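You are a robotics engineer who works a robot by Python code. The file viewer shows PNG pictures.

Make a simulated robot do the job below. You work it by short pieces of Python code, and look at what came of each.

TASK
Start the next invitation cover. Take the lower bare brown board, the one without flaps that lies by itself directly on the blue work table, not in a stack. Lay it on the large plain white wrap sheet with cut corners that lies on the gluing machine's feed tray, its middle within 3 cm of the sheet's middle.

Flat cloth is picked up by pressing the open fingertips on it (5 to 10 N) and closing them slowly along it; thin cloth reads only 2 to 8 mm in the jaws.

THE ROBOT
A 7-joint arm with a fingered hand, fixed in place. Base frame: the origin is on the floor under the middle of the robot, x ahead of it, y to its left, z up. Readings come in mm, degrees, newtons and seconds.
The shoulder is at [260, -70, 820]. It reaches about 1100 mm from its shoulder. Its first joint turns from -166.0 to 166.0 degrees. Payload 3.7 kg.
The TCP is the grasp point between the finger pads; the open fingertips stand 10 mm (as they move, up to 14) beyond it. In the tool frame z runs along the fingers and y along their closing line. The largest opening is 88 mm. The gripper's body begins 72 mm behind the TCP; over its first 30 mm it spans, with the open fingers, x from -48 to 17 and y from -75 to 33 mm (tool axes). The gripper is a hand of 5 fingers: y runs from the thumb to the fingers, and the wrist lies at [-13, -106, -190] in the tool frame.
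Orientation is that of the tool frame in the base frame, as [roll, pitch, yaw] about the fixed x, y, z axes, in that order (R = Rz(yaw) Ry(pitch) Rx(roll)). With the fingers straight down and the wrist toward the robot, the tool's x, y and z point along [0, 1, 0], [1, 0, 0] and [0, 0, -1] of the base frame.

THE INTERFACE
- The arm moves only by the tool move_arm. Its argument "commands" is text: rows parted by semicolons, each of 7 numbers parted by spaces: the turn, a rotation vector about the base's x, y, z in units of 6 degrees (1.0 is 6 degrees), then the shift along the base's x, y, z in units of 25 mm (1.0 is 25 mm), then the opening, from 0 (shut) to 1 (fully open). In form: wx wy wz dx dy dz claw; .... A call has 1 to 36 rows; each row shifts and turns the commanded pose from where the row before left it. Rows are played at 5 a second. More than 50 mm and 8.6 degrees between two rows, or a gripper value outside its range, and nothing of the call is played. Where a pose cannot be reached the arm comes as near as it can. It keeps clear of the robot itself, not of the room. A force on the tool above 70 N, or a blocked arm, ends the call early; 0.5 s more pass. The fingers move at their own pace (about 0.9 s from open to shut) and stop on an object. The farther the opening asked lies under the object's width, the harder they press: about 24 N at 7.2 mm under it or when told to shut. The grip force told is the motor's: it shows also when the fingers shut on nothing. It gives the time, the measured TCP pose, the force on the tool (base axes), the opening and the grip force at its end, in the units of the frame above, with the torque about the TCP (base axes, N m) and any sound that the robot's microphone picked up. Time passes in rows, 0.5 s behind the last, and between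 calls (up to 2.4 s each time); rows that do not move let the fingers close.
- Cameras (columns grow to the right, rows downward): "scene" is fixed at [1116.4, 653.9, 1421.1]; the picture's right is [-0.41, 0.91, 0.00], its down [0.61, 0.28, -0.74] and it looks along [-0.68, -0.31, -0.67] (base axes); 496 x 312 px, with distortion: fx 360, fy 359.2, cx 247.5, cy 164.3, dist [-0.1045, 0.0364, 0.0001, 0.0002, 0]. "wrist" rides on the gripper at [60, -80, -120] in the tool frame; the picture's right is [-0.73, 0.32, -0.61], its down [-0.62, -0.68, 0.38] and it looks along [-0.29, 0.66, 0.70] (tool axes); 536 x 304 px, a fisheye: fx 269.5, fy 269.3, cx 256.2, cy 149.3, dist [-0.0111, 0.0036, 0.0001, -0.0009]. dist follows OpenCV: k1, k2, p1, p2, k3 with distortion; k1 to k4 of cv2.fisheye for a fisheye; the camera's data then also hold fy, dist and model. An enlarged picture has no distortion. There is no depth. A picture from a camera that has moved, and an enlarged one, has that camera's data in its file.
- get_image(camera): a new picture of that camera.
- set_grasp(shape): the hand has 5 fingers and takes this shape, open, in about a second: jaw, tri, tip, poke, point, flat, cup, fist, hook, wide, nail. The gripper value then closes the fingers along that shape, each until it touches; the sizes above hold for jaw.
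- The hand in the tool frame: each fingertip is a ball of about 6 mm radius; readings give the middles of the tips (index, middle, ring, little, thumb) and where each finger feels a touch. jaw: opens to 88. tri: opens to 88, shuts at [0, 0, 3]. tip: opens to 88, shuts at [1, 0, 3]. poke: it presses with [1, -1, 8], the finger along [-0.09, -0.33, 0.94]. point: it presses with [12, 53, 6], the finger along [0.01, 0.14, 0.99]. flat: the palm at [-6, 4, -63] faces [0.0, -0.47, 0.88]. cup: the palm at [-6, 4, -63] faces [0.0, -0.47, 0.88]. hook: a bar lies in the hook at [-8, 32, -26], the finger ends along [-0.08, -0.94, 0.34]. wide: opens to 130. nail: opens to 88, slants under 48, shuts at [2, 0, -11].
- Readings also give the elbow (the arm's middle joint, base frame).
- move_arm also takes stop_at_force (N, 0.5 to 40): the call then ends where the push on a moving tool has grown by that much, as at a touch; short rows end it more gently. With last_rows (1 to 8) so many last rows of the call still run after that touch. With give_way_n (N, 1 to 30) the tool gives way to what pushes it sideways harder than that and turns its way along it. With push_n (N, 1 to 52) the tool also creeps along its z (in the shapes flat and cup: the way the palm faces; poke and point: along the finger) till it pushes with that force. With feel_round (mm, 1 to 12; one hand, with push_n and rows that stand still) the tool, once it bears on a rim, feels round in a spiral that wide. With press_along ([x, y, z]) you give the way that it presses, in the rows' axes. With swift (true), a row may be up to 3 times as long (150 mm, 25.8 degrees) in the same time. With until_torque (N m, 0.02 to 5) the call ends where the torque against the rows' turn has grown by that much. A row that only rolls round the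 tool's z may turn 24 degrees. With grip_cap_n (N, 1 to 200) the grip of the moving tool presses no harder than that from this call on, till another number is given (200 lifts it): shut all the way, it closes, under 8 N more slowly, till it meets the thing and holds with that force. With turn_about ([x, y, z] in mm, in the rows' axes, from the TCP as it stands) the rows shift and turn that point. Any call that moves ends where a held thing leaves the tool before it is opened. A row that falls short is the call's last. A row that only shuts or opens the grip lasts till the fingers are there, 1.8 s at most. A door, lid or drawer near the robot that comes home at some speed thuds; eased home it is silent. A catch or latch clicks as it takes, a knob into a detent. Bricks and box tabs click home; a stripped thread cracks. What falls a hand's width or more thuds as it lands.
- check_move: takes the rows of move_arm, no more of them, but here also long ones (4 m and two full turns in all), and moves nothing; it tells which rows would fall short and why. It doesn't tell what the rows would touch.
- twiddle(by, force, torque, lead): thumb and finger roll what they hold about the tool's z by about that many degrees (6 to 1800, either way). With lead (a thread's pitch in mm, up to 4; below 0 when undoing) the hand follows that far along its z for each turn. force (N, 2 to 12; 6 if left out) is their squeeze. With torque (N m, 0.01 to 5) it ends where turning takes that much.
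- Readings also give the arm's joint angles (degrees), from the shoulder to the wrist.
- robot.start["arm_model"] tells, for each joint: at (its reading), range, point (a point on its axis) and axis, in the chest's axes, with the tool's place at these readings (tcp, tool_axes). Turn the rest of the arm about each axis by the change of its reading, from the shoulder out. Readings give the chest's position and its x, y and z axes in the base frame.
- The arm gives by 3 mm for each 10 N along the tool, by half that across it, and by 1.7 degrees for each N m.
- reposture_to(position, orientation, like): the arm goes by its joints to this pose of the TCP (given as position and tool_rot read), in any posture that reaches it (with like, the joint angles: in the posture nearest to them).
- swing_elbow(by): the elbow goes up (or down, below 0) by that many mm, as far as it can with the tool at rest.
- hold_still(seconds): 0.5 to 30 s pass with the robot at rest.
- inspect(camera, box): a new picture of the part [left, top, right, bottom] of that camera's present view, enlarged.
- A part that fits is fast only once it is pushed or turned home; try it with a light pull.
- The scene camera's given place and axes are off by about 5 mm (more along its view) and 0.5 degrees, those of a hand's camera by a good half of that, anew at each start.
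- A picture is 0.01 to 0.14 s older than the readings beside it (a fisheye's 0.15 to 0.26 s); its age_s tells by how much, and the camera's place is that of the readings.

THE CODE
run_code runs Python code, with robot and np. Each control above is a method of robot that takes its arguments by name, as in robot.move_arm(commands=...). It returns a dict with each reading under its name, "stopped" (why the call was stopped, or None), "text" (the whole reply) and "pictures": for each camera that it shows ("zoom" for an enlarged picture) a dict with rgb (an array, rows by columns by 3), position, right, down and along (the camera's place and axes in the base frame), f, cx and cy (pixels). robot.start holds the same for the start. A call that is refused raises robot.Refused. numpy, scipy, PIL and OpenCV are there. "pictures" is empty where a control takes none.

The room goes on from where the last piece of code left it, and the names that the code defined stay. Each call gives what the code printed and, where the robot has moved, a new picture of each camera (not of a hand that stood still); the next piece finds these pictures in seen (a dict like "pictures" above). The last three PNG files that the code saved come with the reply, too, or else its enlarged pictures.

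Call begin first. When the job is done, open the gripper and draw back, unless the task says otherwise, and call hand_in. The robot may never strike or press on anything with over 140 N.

Request:
begin()

```text
The code runs in /workdir/runs/start0.
time: 0.0
position: [505.0, 30.7, 1021.2]
tool_rot: [-180.0, 0.0, 90.1]
contact_force: [0.4, 0.5, 0.0]
ft_torque: [-0.02, -0.03, 0.03]
width: 87.6
grip_force: 0.1
shape: jaw
fingertips: [[4.6, 49.1, 1.9], [-9.0, 50.4, 3.0], [-23.0, 49.8, 0.3], [-35.8, 48.3, -16.6], [0.6, -50.3, 0.1]]
joint angles: [1.2, -40.3, 14.2, 133.8, 2.0, 49.2, 11.8]
elbow: [-8.1, -53.0, 1203.0]
chest position: [261.2, -0.2, 818.8]
chest axes: [[1.0, 0.0004, -0.0005], [-0.0004, 1.0, 0.0002], [0.0005, -0.0002, 1.0]]
at 0 s; pictures: scene, wrist
```

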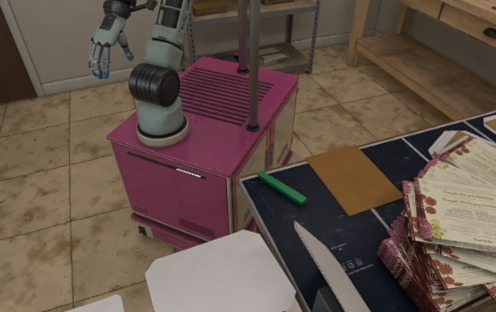

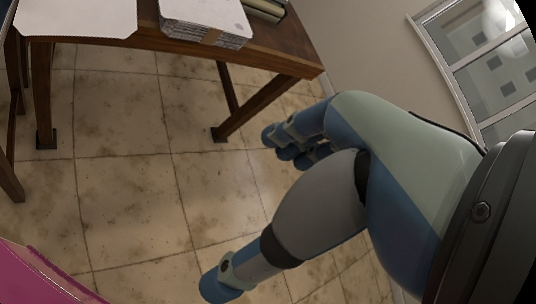

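```python
import pprint
s=robot.start
for k,v in s.items():
    if k not in('pictures','text'): print(k,v)
for c,p in s['pictures'].items():
    print(c,{k:v for k,v in p.items() if k!='rgb'})
from PIL import Image
Image.fromarray(s['pictures']['scene']['rgb']).resize((1488,936),Image.LANCZOS).save('a.png')
Image.fromarray(s['pictures']['wrist']['rgb']).resize((1608,912),Image.LANCZOS).save('b.png')
```

```text
stopped None
time 0.0
position [505.0, 30.7, 1021.2]
tool_rot [-180.0, 0.0, 90.1]
contact_force [0.4, 0.5, 0.0]
ft_torque [-0.02, -0.03, 0.03]
width 87.6
grip_force 0.1
shape jaw
fingertips [[4.6, 49.1, 1.9], [-9.0, 50.4, 3.0], [-23.0, 49.8, 0.3], [-35.8, 48.3, -16.6], [0.6, -50.3, 0.1]]
joint angles [1.2, -40.3, 14.2, 133.8, 2.0, 49.2, 11.8]
elbow [-8.1, -53.0, 1203.0]
chest position [261.2, -0.2, 818.8]
chest axes [[1.0, 0.0004, -0.0005], [-0.0004, 1.0, 0.0002], [0.0005, -0.0002, 1.0]]
arm_model {'at': [1.2, -40.26, 14.16, 133.81, 2.0, 49.19, 11.85], 'range': [[-164.0, 164.0], [-84.0, 118.0], [-147.0, 147.0], [2.0, 147.0], [-164.0, 164.0], [-115.0, 115.0], [-172.0, 172.0]], 'point': [[-0.4, -69.9, -159.5], [-0.4, -69.9, 0.5], [-90.9, -67.9, 107.2], [-270.8, -53.9, 382.5], [-138.4, -26.2, 413.7], [138.6, 17.7, 392.4], [180.8, 17.7, 336.6]], 'axis': [[0.0005, -0.0002, -1.0], [0.021, 0.9998, -0.0002], [-0.6465, 0.0137, 0.7628], [-0.1662, 0.9733, -0.1584], [0.9849, 0.1559, -0.0756], [-0.1644, 0.9786, -0.1239], [0.6023, 0.0001, -0.7982]], 'slides': [False, False, False, False, False, False, False], 'tcp': [244.6, 30.3, 202.7], 'tool_axes': [[-0.0006, 1.0, -0.0003], [1.0, 0.0006, 0.0007], [0.0007, -0.0003, -1.0]]}
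scene {'position': array([1116.4,  653.9, 1421.1]), 'right': array([-0.412 ,  0.9112,  0.    ]), 'down': array([ 0.6118,  0.2766, -0.7411]), 'along': array([-0.6753, -0.3053, -0.6714]), 'f': 360.0, 'cx': 247.5, 'cy': 164.3, 'fy': 359.2, 'dist': array([-1.045e-01,  3.640e-02,  1.000e-04,  2.000e-04,  0.000e+00]), 'model': 'radial', 'age_s': 0.128}
wrist {'position': array([ 425.4,   88.2, 1142.3]), 'right': array([ 0.324 , -0.7254,  0.6073]), 'down': array([-0.6809, -0.6245, -0.3826]), 'along': array([ 0.6568, -0.2896, -0.6962]), 'f': 269.5, 'cx': 256.2, 'cy': 149.3, 'fy': 269.3, 'dist': array([-0.0111,  0.0036,  0.0001, -0.0009]), 'model': 'fisheye', 'age_s': 0.169}
at 0 s; pictures: a.png, b.png
```

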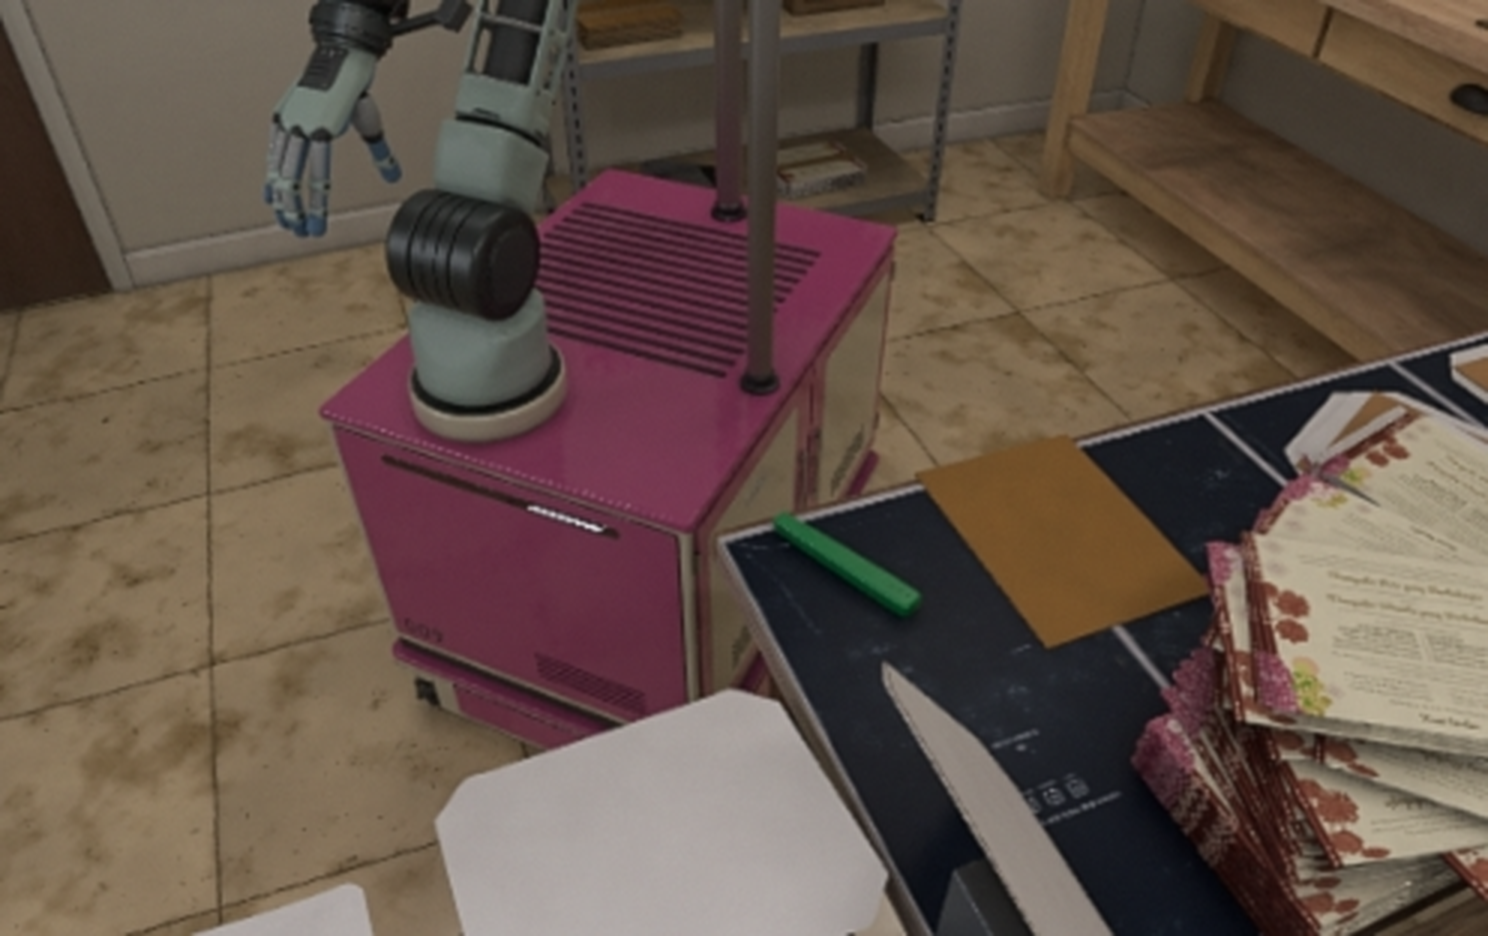

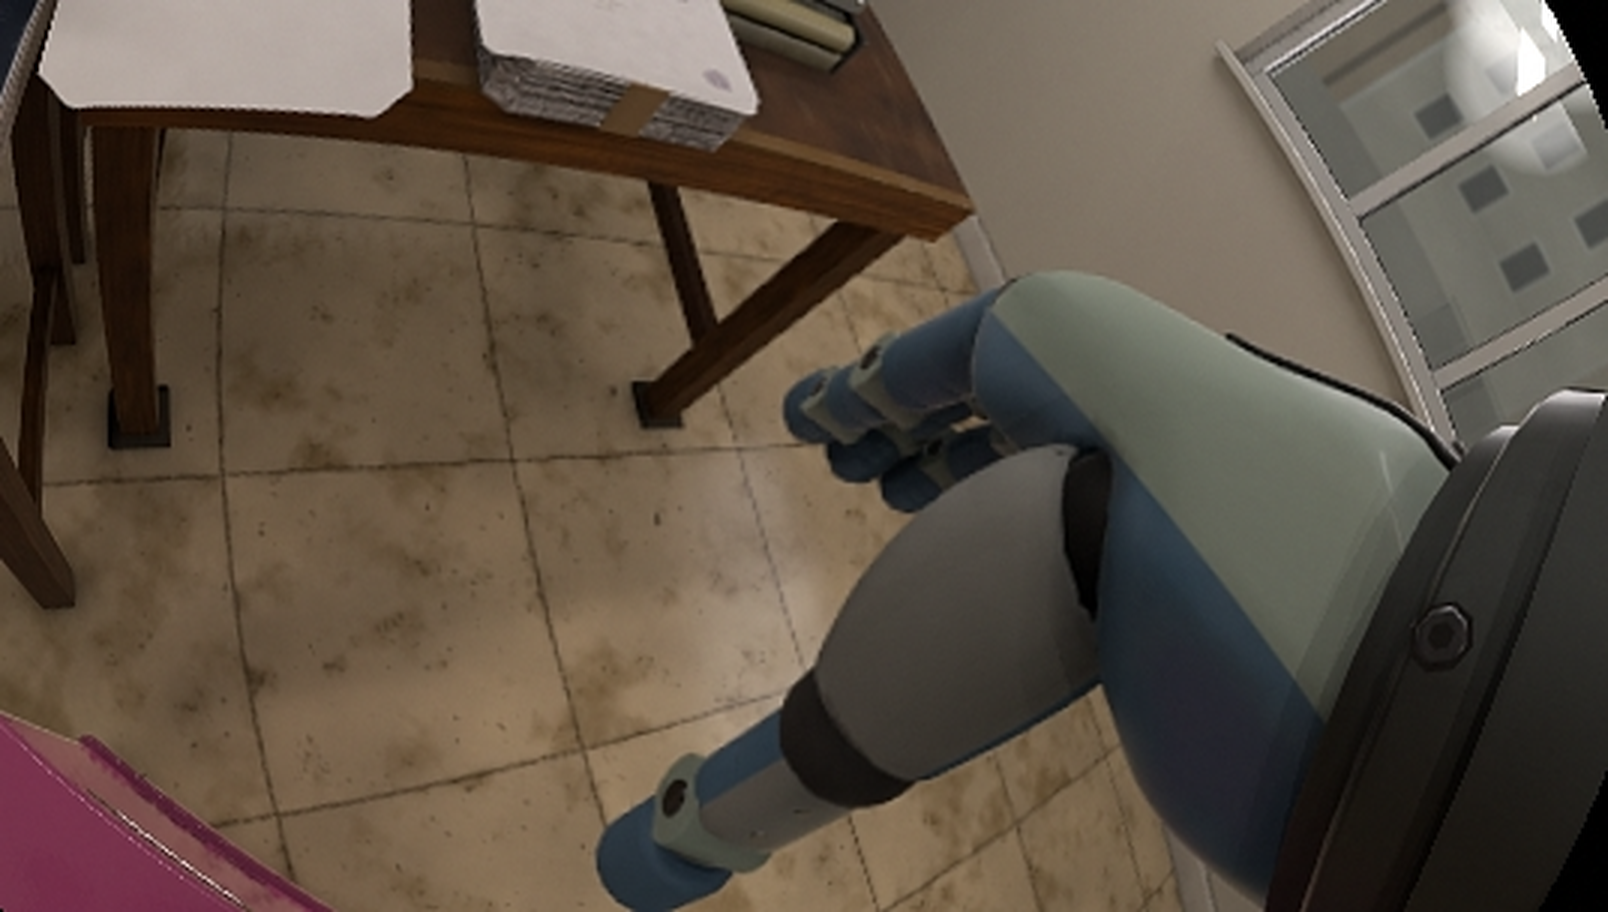

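```python
r1=robot.inspect(camera='scene',box=[290,125,420,225])
r2=robot.inspect(camera='scene',box=[120,200,340,312])
r3=robot.inspect(camera='scene',box=[370,90,496,200])
for r in (r1,r2,r3):
    p=r['pictures']['zoom']; print(p['rgb'].shape,{k:v for k,v in p.items() if k!='rgb'})
```

```text
(312, 496, 3) {'position': array([1116.4,  653.9, 1421.1]), 'right': array([-0.412 ,  0.9112,  0.    ]), 'down': array([ 0.6118,  0.2766, -0.7411]), 'along': array([-0.6753, -0.3053, -0.6714]), 'f': 1091.1, 'cx': -84.8, 'cy': 122.2, 'age_s': 0.128}
(312, 496, 3) {'position': array([1116.4,  653.9, 1421.1]), 'right': array([-0.412 ,  0.9112,  0.    ]), 'down': array([ 0.6118,  0.2766, -0.7411]), 'along': array([-0.6753, -0.3053, -0.6714]), 'f': 789.9, 'cx': 288.0, 'cy': -50.9, 'age_s': 0.128}
(312, 496, 3) {'position': array([1116.4,  653.9, 1421.1]), 'right': array([-0.412 ,  0.9112,  0.    ]), 'down': array([ 0.6118,  0.2766, -0.7411]), 'along': array([-0.6753, -0.3053, -0.6714]), 'f': 970.1, 'cx': -258.3, 'cy': 210.7, 'age_s': 0.128}
at 0 s; pictures: 002_zoom.png, 003_zoom.png, 004_zoom.png
```

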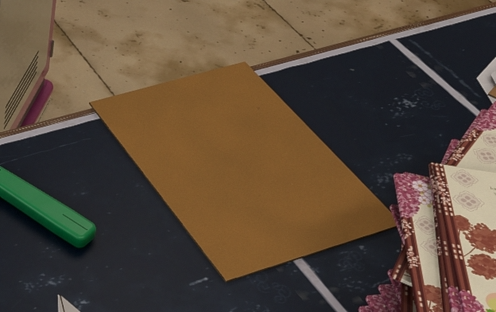

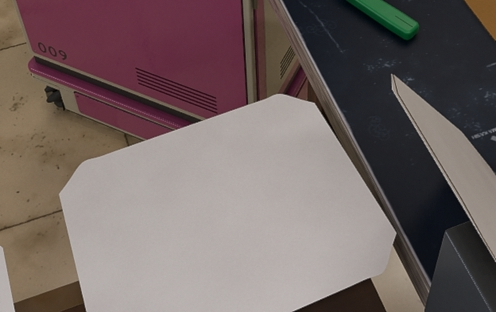

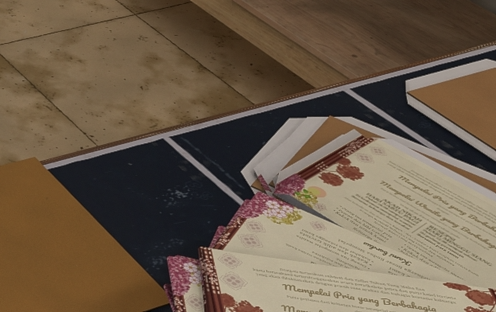

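```python
import cv2
from scipy.spatial.transform import Rotation as Rot
np.set_printoptions(precision=1,suppress=True,linewidth=150)
def ray(p,u,v):
    fy=p.get('fy',p['f'])
    K=np.array([[p['f'],0,p['cx']],[0,fy,p['cy']],[0,0,1.]])
    pt=np.array([[[u,v]]],float)
    m=p.get('model')
    if m=='fisheye': x,y=cv2.fisheye.undistortPoints(pt,K,np.array(p['dist'],float))[0,0]
    elif m=='radial': x,y=cv2.undistortPoints(pt,K,np.array(p['dist'],float))[0,0]
    else: x,y=(u-p['cx'])/p['f'],(v-p['cy'])/fy
    d=x*np.array(p['right'])+y*np.array(p['down'])+np.array(p['along'])
    return np.array(p['position'],float),d/np.linalg.norm(d)
def onz(p,u,v,z):
    o,d=ray(p,u,v); return o+d*(z-o[2])/d[2]
def proj(p,P):
    P=np.atleast_2d(np.array(P,float))-np.array(p['position'])
    c=np.stack([P@np.array(p['right']),P@np.array(p['down']),P@np.array(p['along'])],1)
    fy=p.get('fy',p['f'])
    K=np.array([[p['f'],0,p['cx']],[0,fy,p['cy']],[0,0,1.]])
    m=p.get('model')
    if m=='fisheye': return cv2.fisheye.projectPoints(c[None],np.zeros(3),np.zeros(3),K,np.array(p['dist'],float))[0][0]
    return cv2.projectPoints(c,np.zeros(3),np.zeros(3),K,np.array(p['dist'],float) if m=='radial' else None)[0][:,0]
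def tri(obs):
    A=np.zeros((3,3));b=np.zeros(3);L=[]
    for p,u,v in obs:
        o,d=ray(p,u,v);M=np.eye(3)-np.outer(d,d);A+=M;b+=M@o;L.append((o,M))
    X=np.linalg.solve(A,b)
    return X,[round(float(np.linalg.norm(M@(X-o))),1) for o,M in L]
Z1=r1['pictures']['zoom'];Z2=r2['pictures']['zoom'];S0=s['pictures']['scene'];W0=s['pictures']['wrist']
for z in (700,750,800,850):
    print(z)
    print(' board',[onz(Z1,*q,z)[:2] for q in [(90,102),(246,62),(398,226),(226,281)]])
    print(' table',[onz(S0,*q,z)[:2] for q in [(240,180),(495,110),(310,311)]])
    print(' sheet',[onz(Z2,*q,z)[:2] for q in [(59,195),(83,161),(278,94),(314,103),(396,233),(384,273)]])
print(tri([(Z2,59,195),(W0,411/3,88/3)]),tri([(Z2,83,161),(W0,375/3,116/3)]),tri([(Z2,278,94),(W0,75/3,106/3)]),tri([(Z2,314,103),(W0,40/3,73/3)]))
```

```text
700
 board [array([291.2, 473.6]), array([162.6, 603.2]), array([339.4, 774.6]), array([465.3, 648.8])]
 table [array([460.7, 334. ]), array([-275.3, 1053.9]), array([753.4, 632.8])]
 sheet [array([824.3, 267.5]), array([781.4, 266.4]), array([618.1, 416.2]), array([612.9, 458.2]), array([722.9, 591.4]), array([765.6, 593.9])]
750
 board [array([348.4, 486.1]), array([228.7, 606.7]), array([393.3, 766.3]), array([510.4, 649.2])]
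 table [array([506.2, 356.2]), array([-178.8, 1026.2]), array([778.6, 634.2])]
 sheet [array([844.6, 294.3]), array([804.6, 293.3]), array([652.7, 432.7]), array([647.8, 471.8]), array([750.2, 595.7]), array([789.9, 598.1])]
800
 board [array([405.6, 498.6]), array([294.9, 610.3]), array([447.2, 757.9]), array([555.6, 649.5])]
 table [array([551.6, 378.4]), array([-82.3, 998.4]), array([803.8, 635.7])]
 sheet [array([864.8, 321.1]), array([827.9, 320.2]), array([687.2, 449.2]), array([682.7, 485.3]), array([777.5, 600.1]), array([814.2, 602.2])]
850
 board [array([462.8, 511.1]), array([361. , 613.8]), array([501. , 749.5]), array([600.7, 649.9])]
 table [array([597.1, 400.6]), array([ 14.2, 970.7]), array([828.9, 637.2])]
 sheet [array([885.1, 347.9]), array([851.1, 347. ]), array([721.8, 465.7]), array([717.6, 498.9]), array([804.7, 604.4]), array([838.5, 606.4])]
(array([841.5, 289.5, 741.8]), [0.5, 0.5]) (array([800.1, 287. , 739.5]), [0.7, 0.7]) (array([644.8, 429.2, 738.8]), [0.2, 0.2]) (array([641.3, 469.9, 741.6]), [0.7, 0.7])
at 0 s; pictures: none, as the robot has not moved
```

```python
last={'r':robot.start}
def R_of(r): return Rot.from_euler('xyz',r['tool_rot'],degrees=True)
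def P_of(r): return np.array(r['position'],float)
def show(r):
    print('t',r['time'],'pos',r['position'],'rot',r['tool_rot'],'F',r['contact_force'],'T',r['ft_torque'],'w',r['width'],'g',r['grip_force'],'stop',r['stopped'],'\n  q',r['joint angles'],'elbow',r['elbow'])
def rows_to(P,R,claw,P0=None,R0=None,step=30,astep=6,nmin=1):
    P0=P_of(last['r']) if P0 is None else P0; R0=R_of(last['r']) if R0 is None else R0
    R=R0 if R is None else R
    dP=np.array(P,float)-P0; w=(R*R0.inv()).as_rotvec(degrees=True)
    n=int(max(nmin,np.ceil(np.linalg.norm(dP)/step),np.ceil(np.linalg.norm(w)/astep)))
    return [list(w/n/6)+list(dP/n/25)+[claw] for _ in range(n)]
def txt(rows): return '; '.join(' '.join('%.5f'%x for x in r) for r in rows)
def play(rows,**k):
    for i in range(0,len(rows),36):
        r=robot.move_arm(commands=txt(rows[i:i+36]),**k); last['r']=r
        if r['stopped']: break
    show(r); return r
def goto(P,R,claw,step=30,astep=6,nmin=1,**k): return play(rows_to(P,R,claw,step=step,astep=astep,nmin=nmin),**k)
def chk(P,R,P0=None,R0=None):
    r=robot.check_move(commands=txt(rows_to(P,R,1,P0,R0,step=60,astep=10))); print(r['text']); return r
def Rdown(yawdeg): # tool y along yawdeg
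    return Rot.from_euler('xyz',[180,0,90+yawdeg],degrees=True)
def big(p,name,k=3):
    a=p['rgb']; Image.fromarray(a).resize((a.shape[1]*k,a.shape[0]*k),Image.LANCZOS).save(name)
Rt=Rot.from_rotvec(np.array([-0.707,0.707,0])*-0,degrees=True)*Rdown(55)
chk([560,330,1100],Rt)
r=goto([560,330,1100],Rt,1)
print(r['text'])
```

```text
every row is in reach
fingertips at the last pose, as now bent (base frame): [[584.0, 372.0, 1099.0], [596.0, 365.0, 1098.0], [608.0, 357.0, 1101.0], [617.0, 348.0, 1117.0], [532.0, 289.0, 1100.0]]
t 3.4 pos [560.1, 330.4, 1101.0] rot [-179.7, 0.2, 145.1] F [0.1, 0.3, 0.3] T [0.02, -0.02, -0.01] w 87.6 g 0.0 stop None 
  q [-22.1, -8.6, 24.7, 102.9, 10.6, 48.7, -11.8] elbow [224.3, -67.7, 1286.2]
time: 3.4
position: [560.1, 330.4, 1101.0]
tool_rot: [-179.7, 0.2, 145.1]
contact_force: [0.1, 0.3, 0.3]
ft_torque: [0.02, -0.02, -0.01]
width: 87.6
grip_force: 0.0
shape: jaw
fingertips: [[4.6, 49.1, 1.9], [-9.0, 50.4, 3.0], [-23.0, 49.8, 0.3], [-35.8, 48.3, -16.6], [0.6, -50.3, 0.1]]
joint angles: [-22.1, -8.6, 24.7, 102.9, 10.6, 48.7, -11.8]
elbow: [224.3, -67.7, 1286.2]
joints allow a turn about the tool's z of: [120.0, -130.0]
chest position: [261.5, -0.1, 818.8]
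chest axes: [[1.0, 0.0001, -0.0008], [-0.0001, 1.0, -0.0001], [0.0008, 0.0001, 1.0]]
at 3 s; pictures: scene, wrist
```

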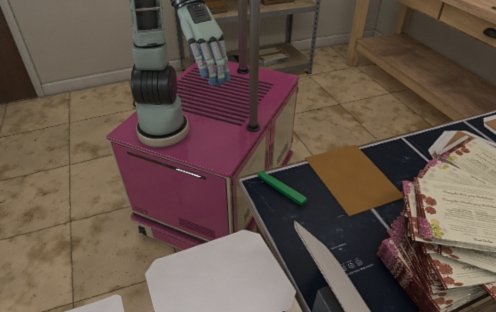

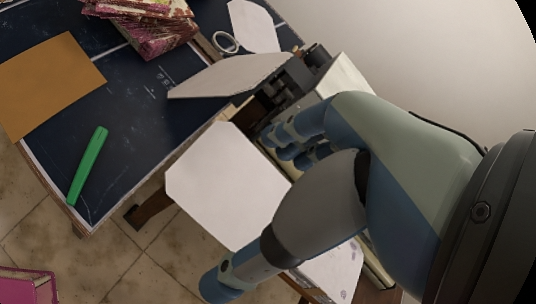

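```python
W1=seen['wrist']; big(W1,'a.png')
ra=robot.inspect(camera='wrist',box=[0,10,200,240]); ZA=ra['pictures']['zoom']; big(ZA,'b.png',2)
rb=robot.inspect(camera='wrist',box=[140,20,380,270]); ZB=rb['pictures']['zoom']; big(ZB,'c.png',2)
```

```text
at 3 s; pictures: a.png, b.png, c.png
```

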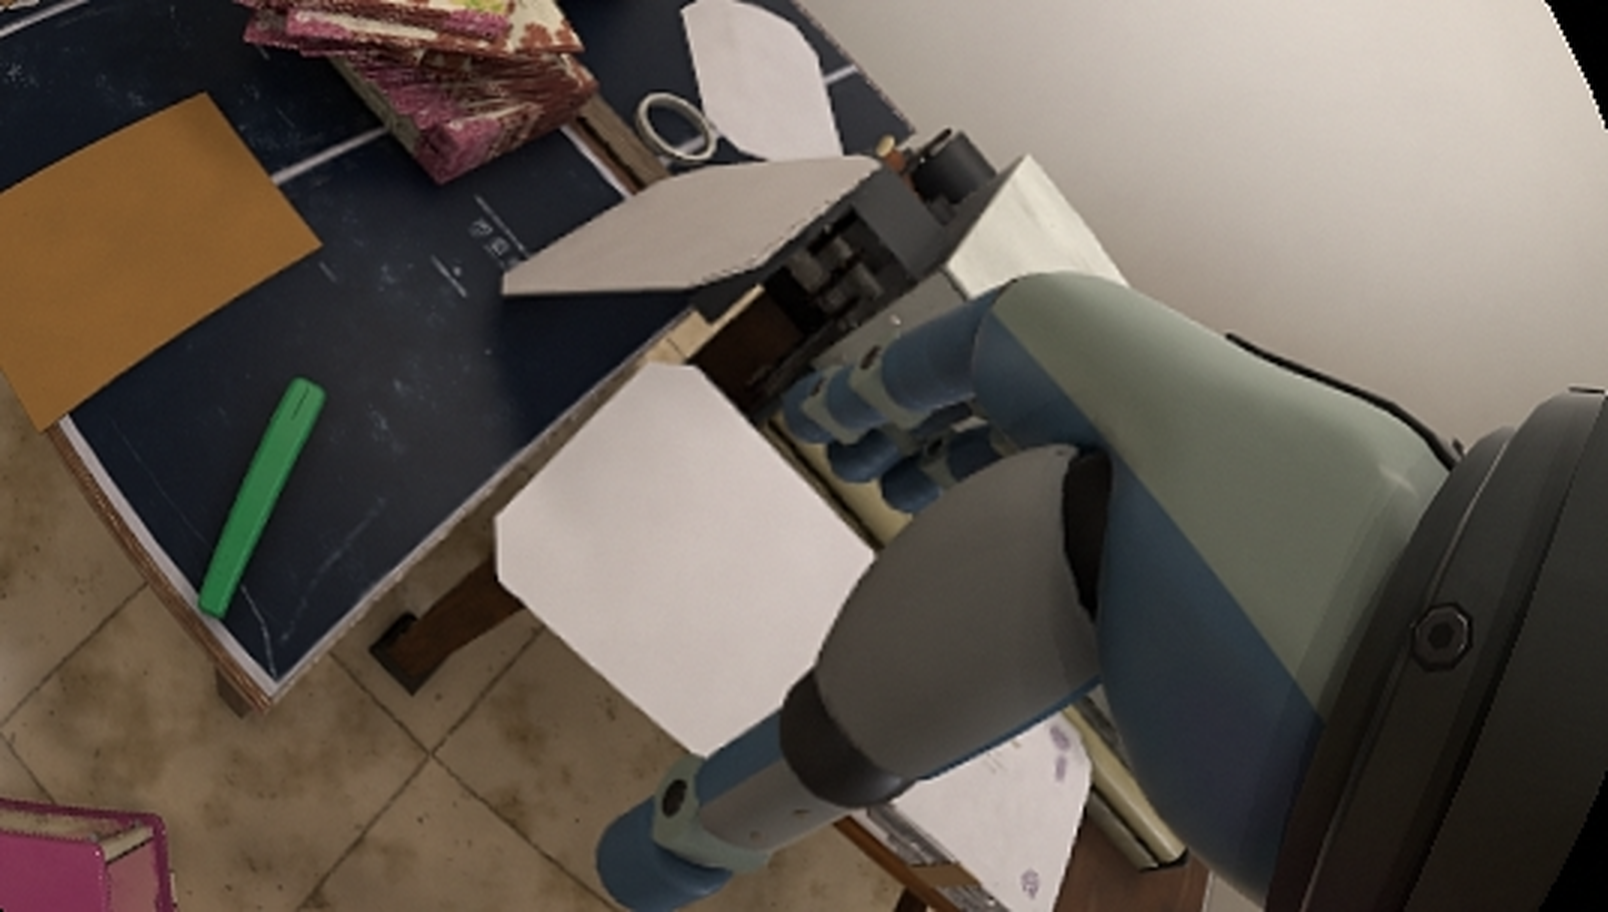

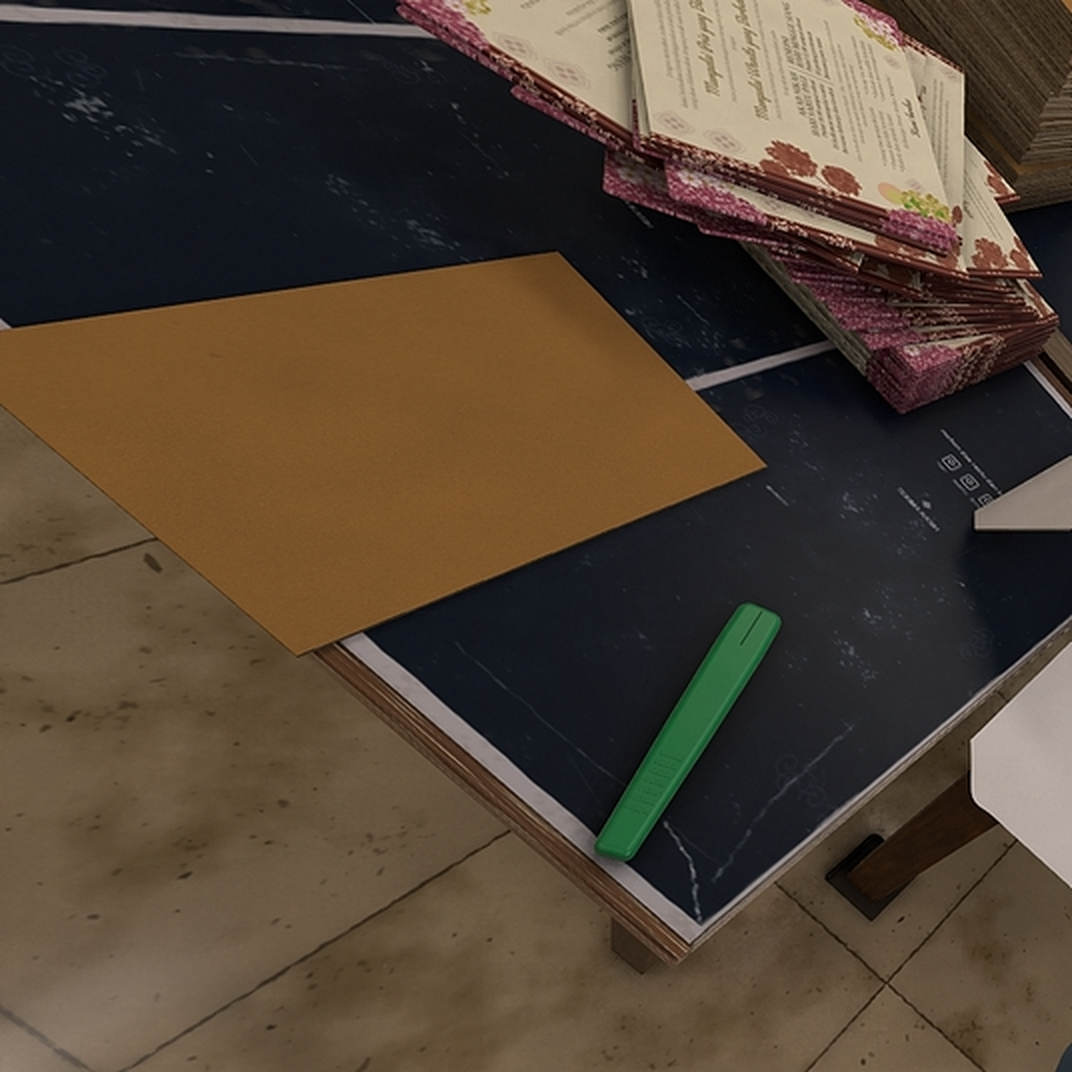

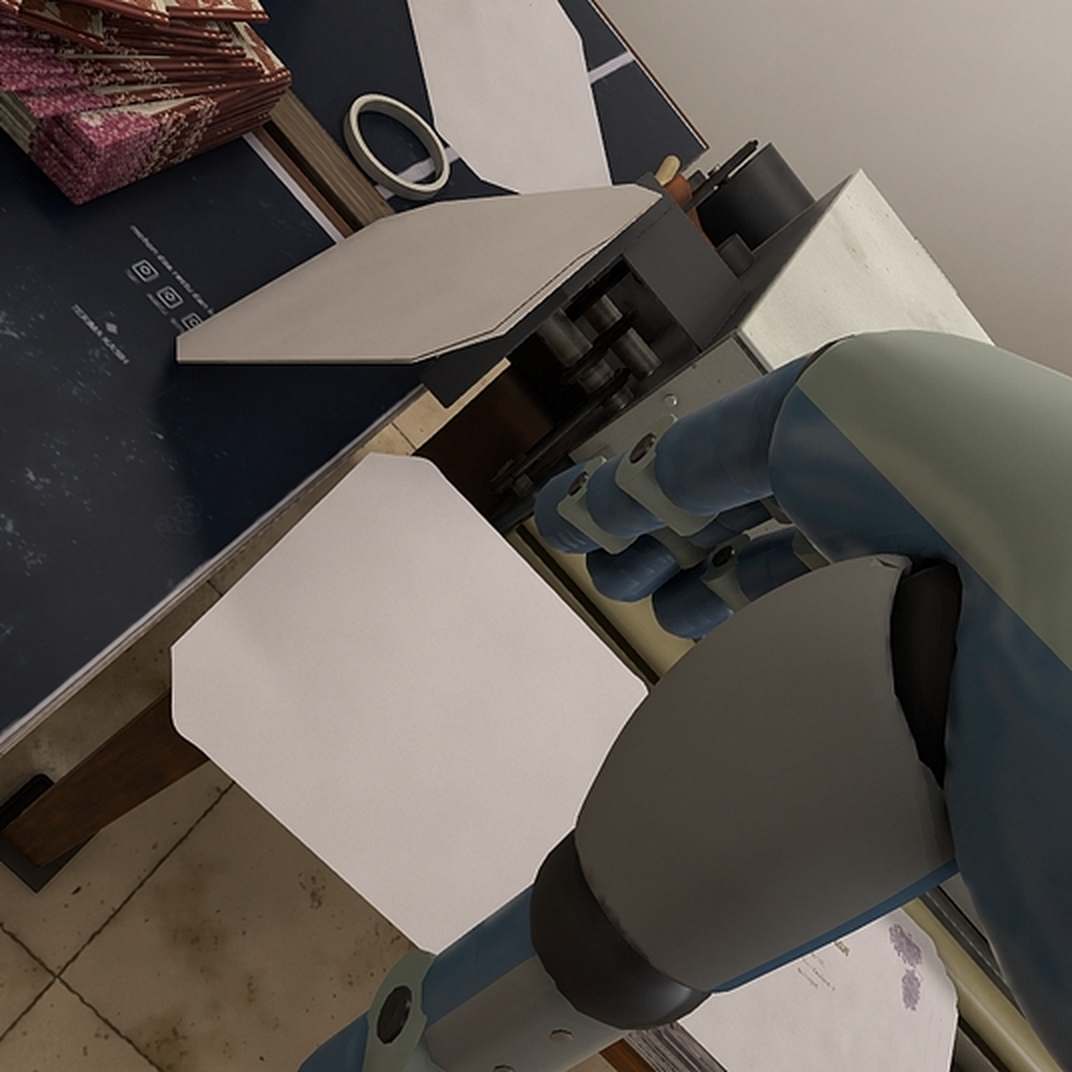

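```python
def h(u,v,k=2): return ((u+.5)/k-.5,(v+.5)/k-.5)
print('board near right',tri([(Z1,90,102),(ZA,*h(299,656))]))
print('board far right',tri([(Z1,226,281),(ZA,*h(767,466))]))
print('board far left',tri([(Z1,398,226),(ZA,*h(558,252))]))
print('table corner',tri([(S0,*h(720,541,3)),(ZA,*h(692,943))]))
print('stand tip',tri([(Z2,391,73),(ZB,*h(177,362))]))
print('stand 2',tri([(Z2,464,136),(ZB,*h(415,361))]))
for a,b in [((278,94),(175,728)),((314,103),(172,648)),((396,233),(368,453)),((384,273),(428,460))]:
    print('sheet',tri([(Z2,*a),(ZB,*h(*b))]))
print('green',tri([(S0,*h(782,520,3)),(ZA,*h(612,852))]),tri([(S0,*h(912,600,3)),(ZA,*h(762,610))]))
```

```text
board near right (array([339.7, 486.4, 744.8]), [2.7, 2.7])
board far right (array([506.6, 650.8, 748.4]), [2.4, 2.4])
board far left (array([386.5, 769.5, 748.9]), [4.6, 4.6])
table corner (array([496. , 350.6, 738.6]), [0.3, 0.3])
stand tip (array([624.3, 561.5, 831.2]), [21.4, 21.4])
stand 2 (array([723.3, 614.4, 867.5]), [19.3, 19.3])
sheet (array([644.6, 428.9, 738.3]), [0.0, 0.0])
sheet (array([642.4, 469.8, 742.4]), [0.2, 0.2])
sheet (array([758.5, 597.2, 765.5]), [0.2, 0.2])
sheet (array([800. , 599.3, 770.1]), [0.5, 0.5])
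green (array([458.5, 395.7, 750.1]), [1.0, 1.0]) (array([511.1, 535.8, 760.3]), [2.8, 2.8])
at 3 s; pictures: none, as the robot has not moved
```

```python
U=np.array([0.715,-0.699,0]);N=np.array([0.699,0.715,0]);Zv=np.array([0,0,1.])
def Rpitch(p,yaw=45.6): # p: 0 = fingers down, 90 = fingers horizontal along yaw, thumb up
    a=np.radians(yaw); u=np.array([np.sin(a),-np.cos(a),0])
    return Rot.from_rotvec(u*p,degrees=True)*Rdown(yaw)
print(Rpitch(90).as_matrix())
```

```text
[[-0.7  0.   0.7]
 [ 0.7 -0.   0.7]
 [ 0.   1.  -0. ]]
at 3 s; pictures: none, as the robot has not moved
```

```python
Rt=Rpitch(10,20)
chk([720,230,1020],Rt)
r=goto([720,230,1020],Rt,1)
r=robot.hold_still(seconds=0.5); last['r']=r
W2=robot.get_image(camera='wrist')['pictures']['wrist']; big(W2,'a.png')
ZC=robot.inspect(camera='wrist',box=[0,0,280,280])['pictures']['zoom']; big(ZC,'b.png',2)
```

```text
every row is in reach
fingertips at the last pose, as now bent (base frame): [[764.0, 250.0, 1027.0], [770.0, 237.0, 1026.0], [774.0, 224.0, 1029.0], [774.0, 210.0, 1045.0], [674.0, 212.0, 1011.0]]
t 5.3 pos [719.3, 229.7, 1020.4] rot [169.4, -0.3, 109.9] F [0.7, -0.1, 0.0] T [-0.04, -0.01, 0.01] w 87.6 g 0.1 stop None 
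  q [-4.4, -5.0, 29.2, 114.0, -19.3, 25.2, 28.8] elbow [253.2, -48.8, 1288.8]
at 6 s; pictures: scene, wrist, a.png, b.png
```

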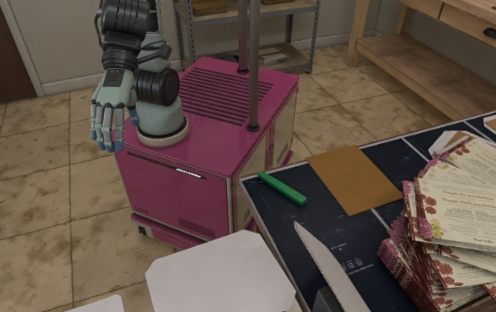

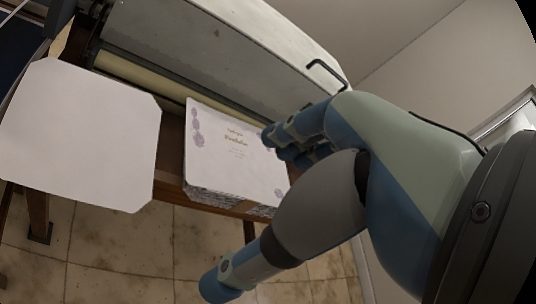

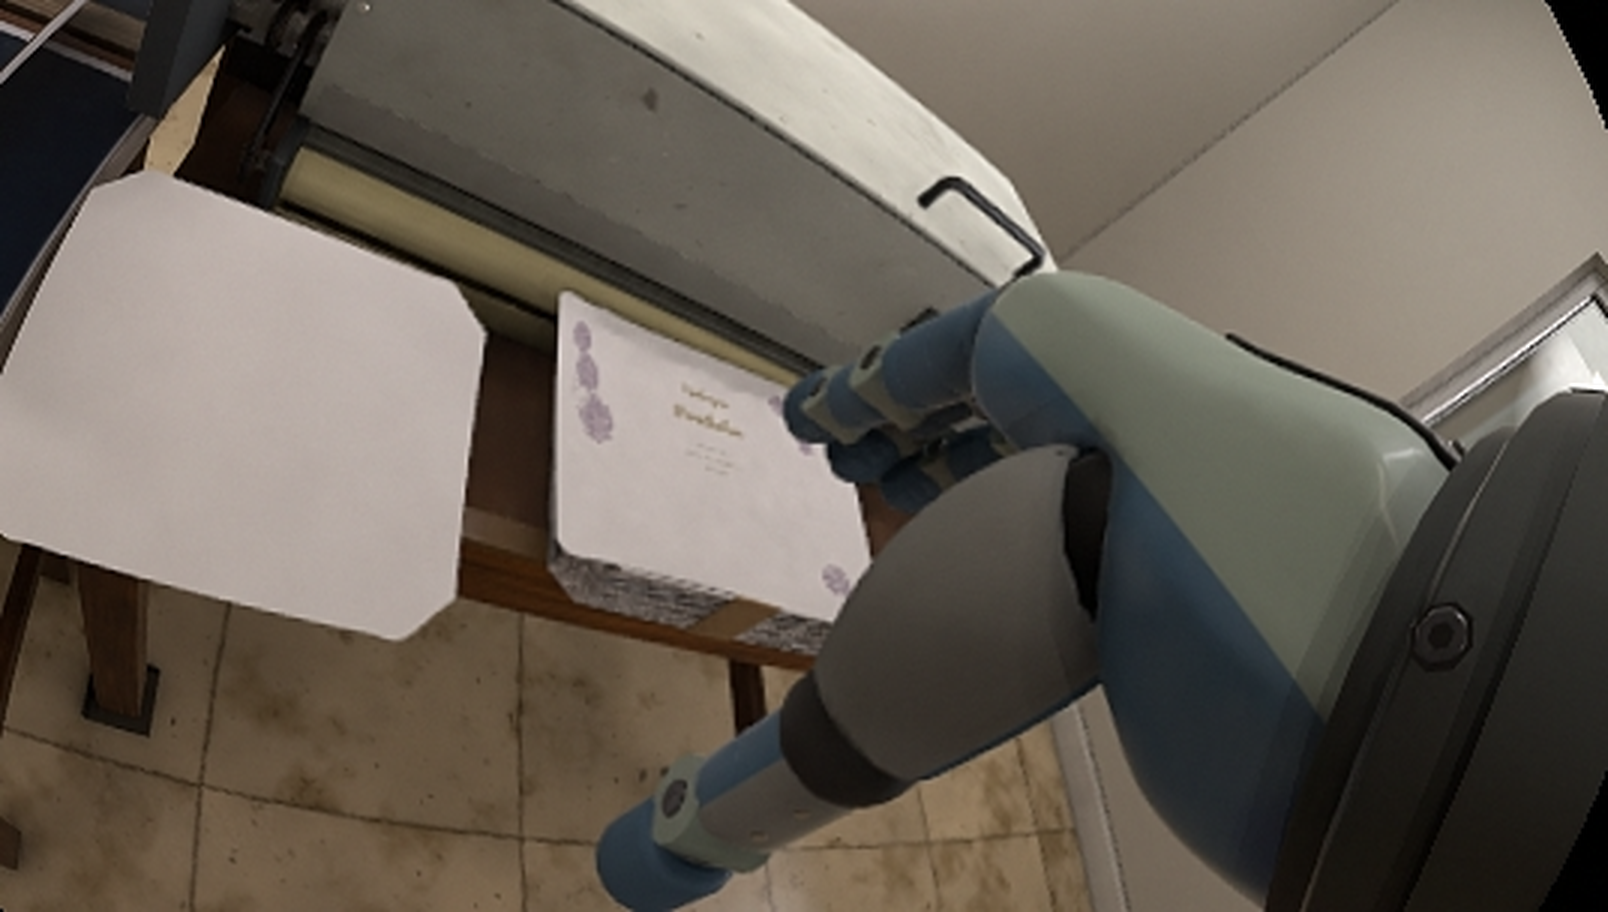

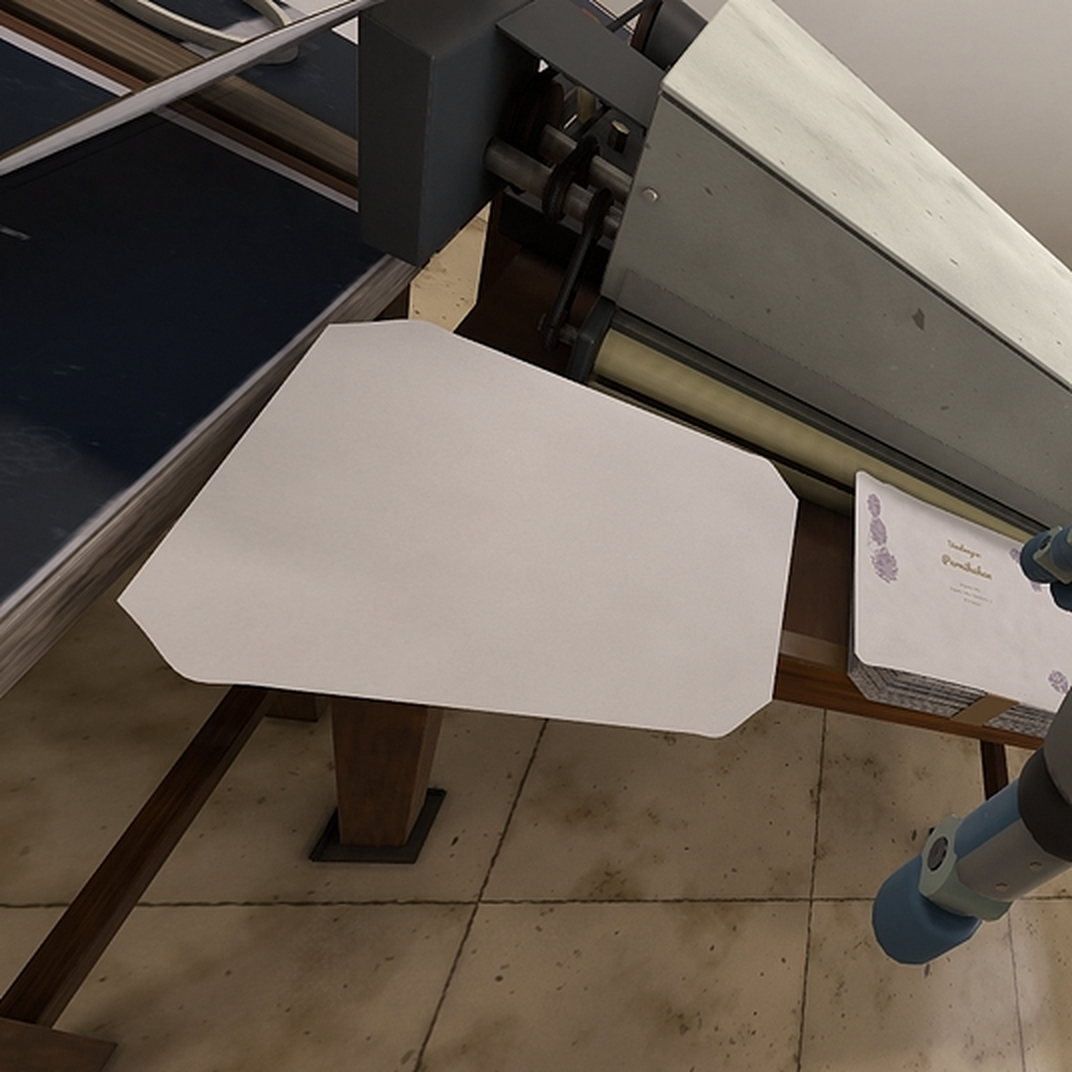

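```python
def T(P): P=np.array(P); return np.array([P@U,P@N,P[2]])
def B(u,n,z): return u*U+n*N+z*Zv
def tt(name,obs):
    X,e=tri(obs); print(name,X,'table',T(X),e); return X
sh={}
sh['nl']=tt('near-left a',[(Z2,278,94),(ZB,*h(175,728)),(ZC,*h(186,679))])
sh['ln']=tt('left near',[(Z2,314,103),(ZB,*h(172,648)),(ZC,*h(117,600))])
sh['lf']=tt('left far',[(Z2,396,233),(ZB,*h(368,453)),(ZC,*h(328,324))])
sh['fl']=tt('far left',[(Z2,384,273),(ZB,*h(428,460)),(ZC,*h(420,320))])
sh['fr']=tt('far right',[(ZB,*h(645,684)),(ZC,*h(768,460))])
sh['rn']=tt('right near',[(Z2,59,195),(W0,*h(411,88,3)),(ZC,*h(772,700))])
sh['nr']=tt('near right',[(Z2,83,161),(W0,*h(375,116,3)),(ZC,*h(722,737))])
tt('lf wrist only',[(ZB,*h(368,453)),(ZC,*h(328,324))])
tt('ln wrist only',[(ZB,*h(172,648)),(ZC,*h(117,600))])
tt('machine corner',[(ZB,*h(736,331)),(ZC,*h(663,80))])
tt('machine screw',[(ZB,*h(670,400)),(ZC,*h(651,196))])
tt('box bottom',[(ZB,*h(445,407)),(ZC,*h(419,266))])
tt('stack fl',[(W1,*h(1050,700,3)),(ZC,*h(857,472))])
tt('stack nl',[(W0,*h(490,52,3)),(ZC,*h(862,663))])
for k,P in dict(bnr=[339.7,486.4,744.8],bfr=[506.6,650.8,748.4],bfl=[386.5,769.5,748.9],tc=[496,350.6,738.6],g1=[458.5,395.7,750],g2=[511,536,760]).items(): print(k,T(P))
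```

```text
near-left a [642.  429.7 738.8] table [158.7 756.  738.8] [2.7, 2.5, 4.9]
left near [640.  470.5 743. ] table [128.7 783.8 743. ] [2.6, 2.2, 4.5]
left far [756.7 597.9 765.6] table [123.1 956.4 765.6] [2.0, 1.7, 3.4]
far left [797.9 599.9 769.2] table [151.2 986.6 769.2] [1.2, 2.7, 3.7]
far right [942.3 450.3 783.3] table [359.  980.7 783.3] [1.9, 1.9]
right near [840.7 289.  741.5] table [399.  794.3 741.5] [0.7, 1.5, 1.8]
near right [799.  286.7 739.1] table [370.9 763.5 739.1] [0.7, 1.7, 1.9]
lf wrist only [749.3 588.3 778.5] table [124.5 944.4 778.5] [0.8, 0.8]
ln wrist only [634.9 462.7 761.4] table [130.5 774.6 761.4] [0.5, 0.5]
machine corner [906.3 617.6 945.8] table [ 216.3 1075.1  945.8] [0.5, 0.5]
machine screw [919.1 612.9 875.4] table [ 228.7 1080.7  875.4] [2.2, 2.2]
box bottom [809.5 633.6 781.4] table [ 135.9 1018.9  781.4] [1.4, 1.4]
stack fl [ 710.8  295.5 1052.8] table [ 301.7  708.1 1052.8] [12.9, 12.9]
stack nl [903.2 271.  764.5] table [456.3 825.1 764.5] [0.3, 0.3]
bnr [-97.1 585.2 744.8]
bfr [-92.7 819.4 748.4]
bfl [-261.5  820.4  748.9]
tc [109.6 597.4 738.6]
g1 [ 51.2 603.4 750. ]
g2 [ -9.3 740.4 760. ]
at 6 s; pictures: none, as the robot has not moved
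```

```python
from scipy.optimize import least_squares
am=robot.start['arm_model']; C0=np.array([261.2,0,818.8])
q0=np.array(am['at']); pts=np.array(am['point']); axs=np.array(am['axis']); lim=np.array(am['range'])
def fk(q):
    R=np.eye(3);t=np.zeros(3);J=[]
    for i in range(7):
        J.append(R@pts[i]+t+C0)
        Ri=Rot.from_rotvec(axs[i]/np.linalg.norm(axs[i])*(q[i]-q0[i]),degrees=True).as_matrix()
        t=t+R@(pts[i]-Ri@pts[i]); R=R@Ri
    return R@np.array(am['tcp'])+t+C0, R@np.array(am['tool_axes']).T, np.array(J)
p_,R_,J_=fk(last['r']['joint angles']); print(p_,last['r']['position'],Rot.from_matrix(R_).as_euler('xyz',degrees=True)); print(J_)
def ik(P,R,qi,wreg=0.02,qref=None):
    qref=np.array(qi) if qref is None else np.array(qref)
    Rm=R.as_matrix()
    def f(q):
        p,Rr,_=fk(q); return np.r_[p-P,Rot.from_matrix(Rr@Rm.T).as_rotvec(degrees=True)*5,wreg*(q-qref)]
    s=least_squares(f,np.clip(qi,lim[:,0]+3.1,lim[:,1]-3.1),bounds=(lim[:,0]+3,lim[:,1]-3))
    return s.x,np.linalg.norm(s.fun[:6])
def Rup(p=90,yaw=45.6): return Rpitch(p,yaw)*Rot.from_euler('z',180,degrees=True)
rng=np.random.default_rng(0)
for name,Rg in (('thumb below',Rpitch(90)),('thumb up',Rup(90))):
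  for P in (B(-170,575,748),B(260,780,755)):
    print(name,P)
    sols=[]
    for k in range(14):
        qi=rng.uniform(lim[:,0]*.8,lim[:,1]*.8); qi[:4]=[-40,10,0,110]+rng.normal(0,25,4)
        q,e=ik(P,Rg,qi,qref=np.r_[-30,10,0,100,qi[4:]*0.5])
        if e<1 and not any(np.abs(q-x).max()<25 for x in sols):
            sols.append(q); J=fk(q)[2]; print('  ',q,'elbow',J[3],'wrist',J[5],J[6])
```

```text
[ 720.1  228.5 1020.6] [719.3, 229.6, 1020.1] [169.5  -0.2 109.8]
[[ 260.8  -69.9  659.3]
 [ 260.8  -69.9  819.3]
 [ 248.5  -70.7  958.7]
 [ 254.8  -49.7 1287.1]
 [ 370.7   26.5 1282.1]
 [ 594.1  169.  1187.8]
 [ 642.6  186.7 1140.6]]
thumb below [280.4 530.  748. ]
   [-119.4   57.2  -18.7  122.4   66.5 -112.     5.7] elbow [  69.5  297.  1038.9] wrist [156.6 385.6 642.1] [195.7 425.4 684.3]
   [-41.9 115.   81.  122.4 111.6 109.   66.5] elbow [545.8 241.4 616.3] wrist [156.6 385.5 642.1] [195.7 425.4 684.3]
   [-136.7   65.5  -38.9  122.4 -103.7   93.8 -168.1] elbow [-39.9 250.  982.6] wrist [156.5 385.5 642.2] [195.7 425.4 684.3]
thumb below [731.1 376.  755. ]
   [  -6.9   64.6   39.1  123.9  -37.3 -112.   -36.4] elbow [689.6   8.7 990.3] wrist [607.3 231.6 649.2] [646.4 271.4 691.3]
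   [ -80.9   69.5  -46.1  123.9   37.3 -112.    46.6] elbow [361.3 366.8 955.7] wrist [607.4 231.5 649.1] [646.4 271.5 691.3]
   [ 15.7  96.9  70.1 123.9 120.8  78.9 114.9] elbow [ 715.6 -157.2  749.6] wrist [607.4 231.5 649.2] [646.4 271.4 691.3]
thumb up [280.4 530.  748. ]
   [ -87.4   31.    20.5  123.9 -100.9   53.2  -35.8] elbow [ 258.2  204.4 1198.9] wrist [138.6 403.1 853.9] [177.7 443.1 811.7]
   [-154.3   52.3  -66.1  123.9  -41.3    1.2  -72.3] elbow [ -64.8  129.  1091.1] wrist [138.6 403.1 853.8] [177.7 443.1 811.7]
   [-78.4  33.4  31.7 123.9  77.5 -59.  142.7] elbow [ 296.6  215.1 1189.2] wrist [138.5 403.2 853.8] [177.7 443.1 811.7]
   [-154.3   52.2  -66.1  123.9  135.8   -1.2  110.6] elbow [ -64.4  129.  1091.5] wrist [138.5 403.2 853.8] [177.7 443.1 811.7]
thumb up [731.1 376.  755. ]
   [ -16.8   30.4   32.6  128.6 -161.    30.3  -29.2] elbow [ 509.    28.6 1204. ] wrist [589.4 249.2 860.9] [628.4 289.1 818.7]
   [  1.6  41.1  56.9 128.6  35.1 -38.  124.2] elbow [ 585.4  -43.7 1155.8] wrist [589.3 249.2 860.8] [628.4 289.1 818.7]
   [-70.   29.9 -30.7 128.6 158.2  31.1  29.2] elbow [ 370.8  170.7 1205.7] wrist [589.4 249.2 860.9] [628.4 289.1 818.7]
   [ -79.9   33.8  -43.1  128.6  -29.4  -34.2 -138.7] elbow [ 338.8  205.9 1189.7] wrist [589.3 249.1 860.8] [628.4 289.1 818.7]
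at 6 s; pictures: none, as the robot has not moved
```

```python
Rt=Rdown(55)
chk(B(-130,590,980),Rt)
r=goto(B(-130,590,980),Rt,1)
r=robot.hold_still(seconds=0.5); last['r']=r
W3=robot.get_image(camera='wrist')['pictures']['wrist']; big(W3,'a.png')
ZD=robot.inspect(camera='wrist',box=[20,0,300,280])['pictures']['zoom']; big(ZD,'b.png',2)
```

```text
every row is in reach
fingertips at the last pose, as now bent (base frame): [[344.0, 556.0, 977.0], [356.0, 548.0, 976.0], [368.0, 540.0, 979.0], [377.0, 531.0, 995.0], [291.0, 472.0, 979.0]]
t 9.6 pos [321.9, 513.4, 978.2] rot [-179.9, 0.0, 145.0] F [-0.3, -0.4, -0.9] T [-0.03, 0.01, 0.0] w 87.6 g 0.1 stop None 
  q [-31.9, 11.9, 65.3, 105.4, -46.9, 48.1, 64.7] elbow [335.4, 22.9, 1272.3]
at 10 s; pictures: scene, wrist, a.png, b.png
```

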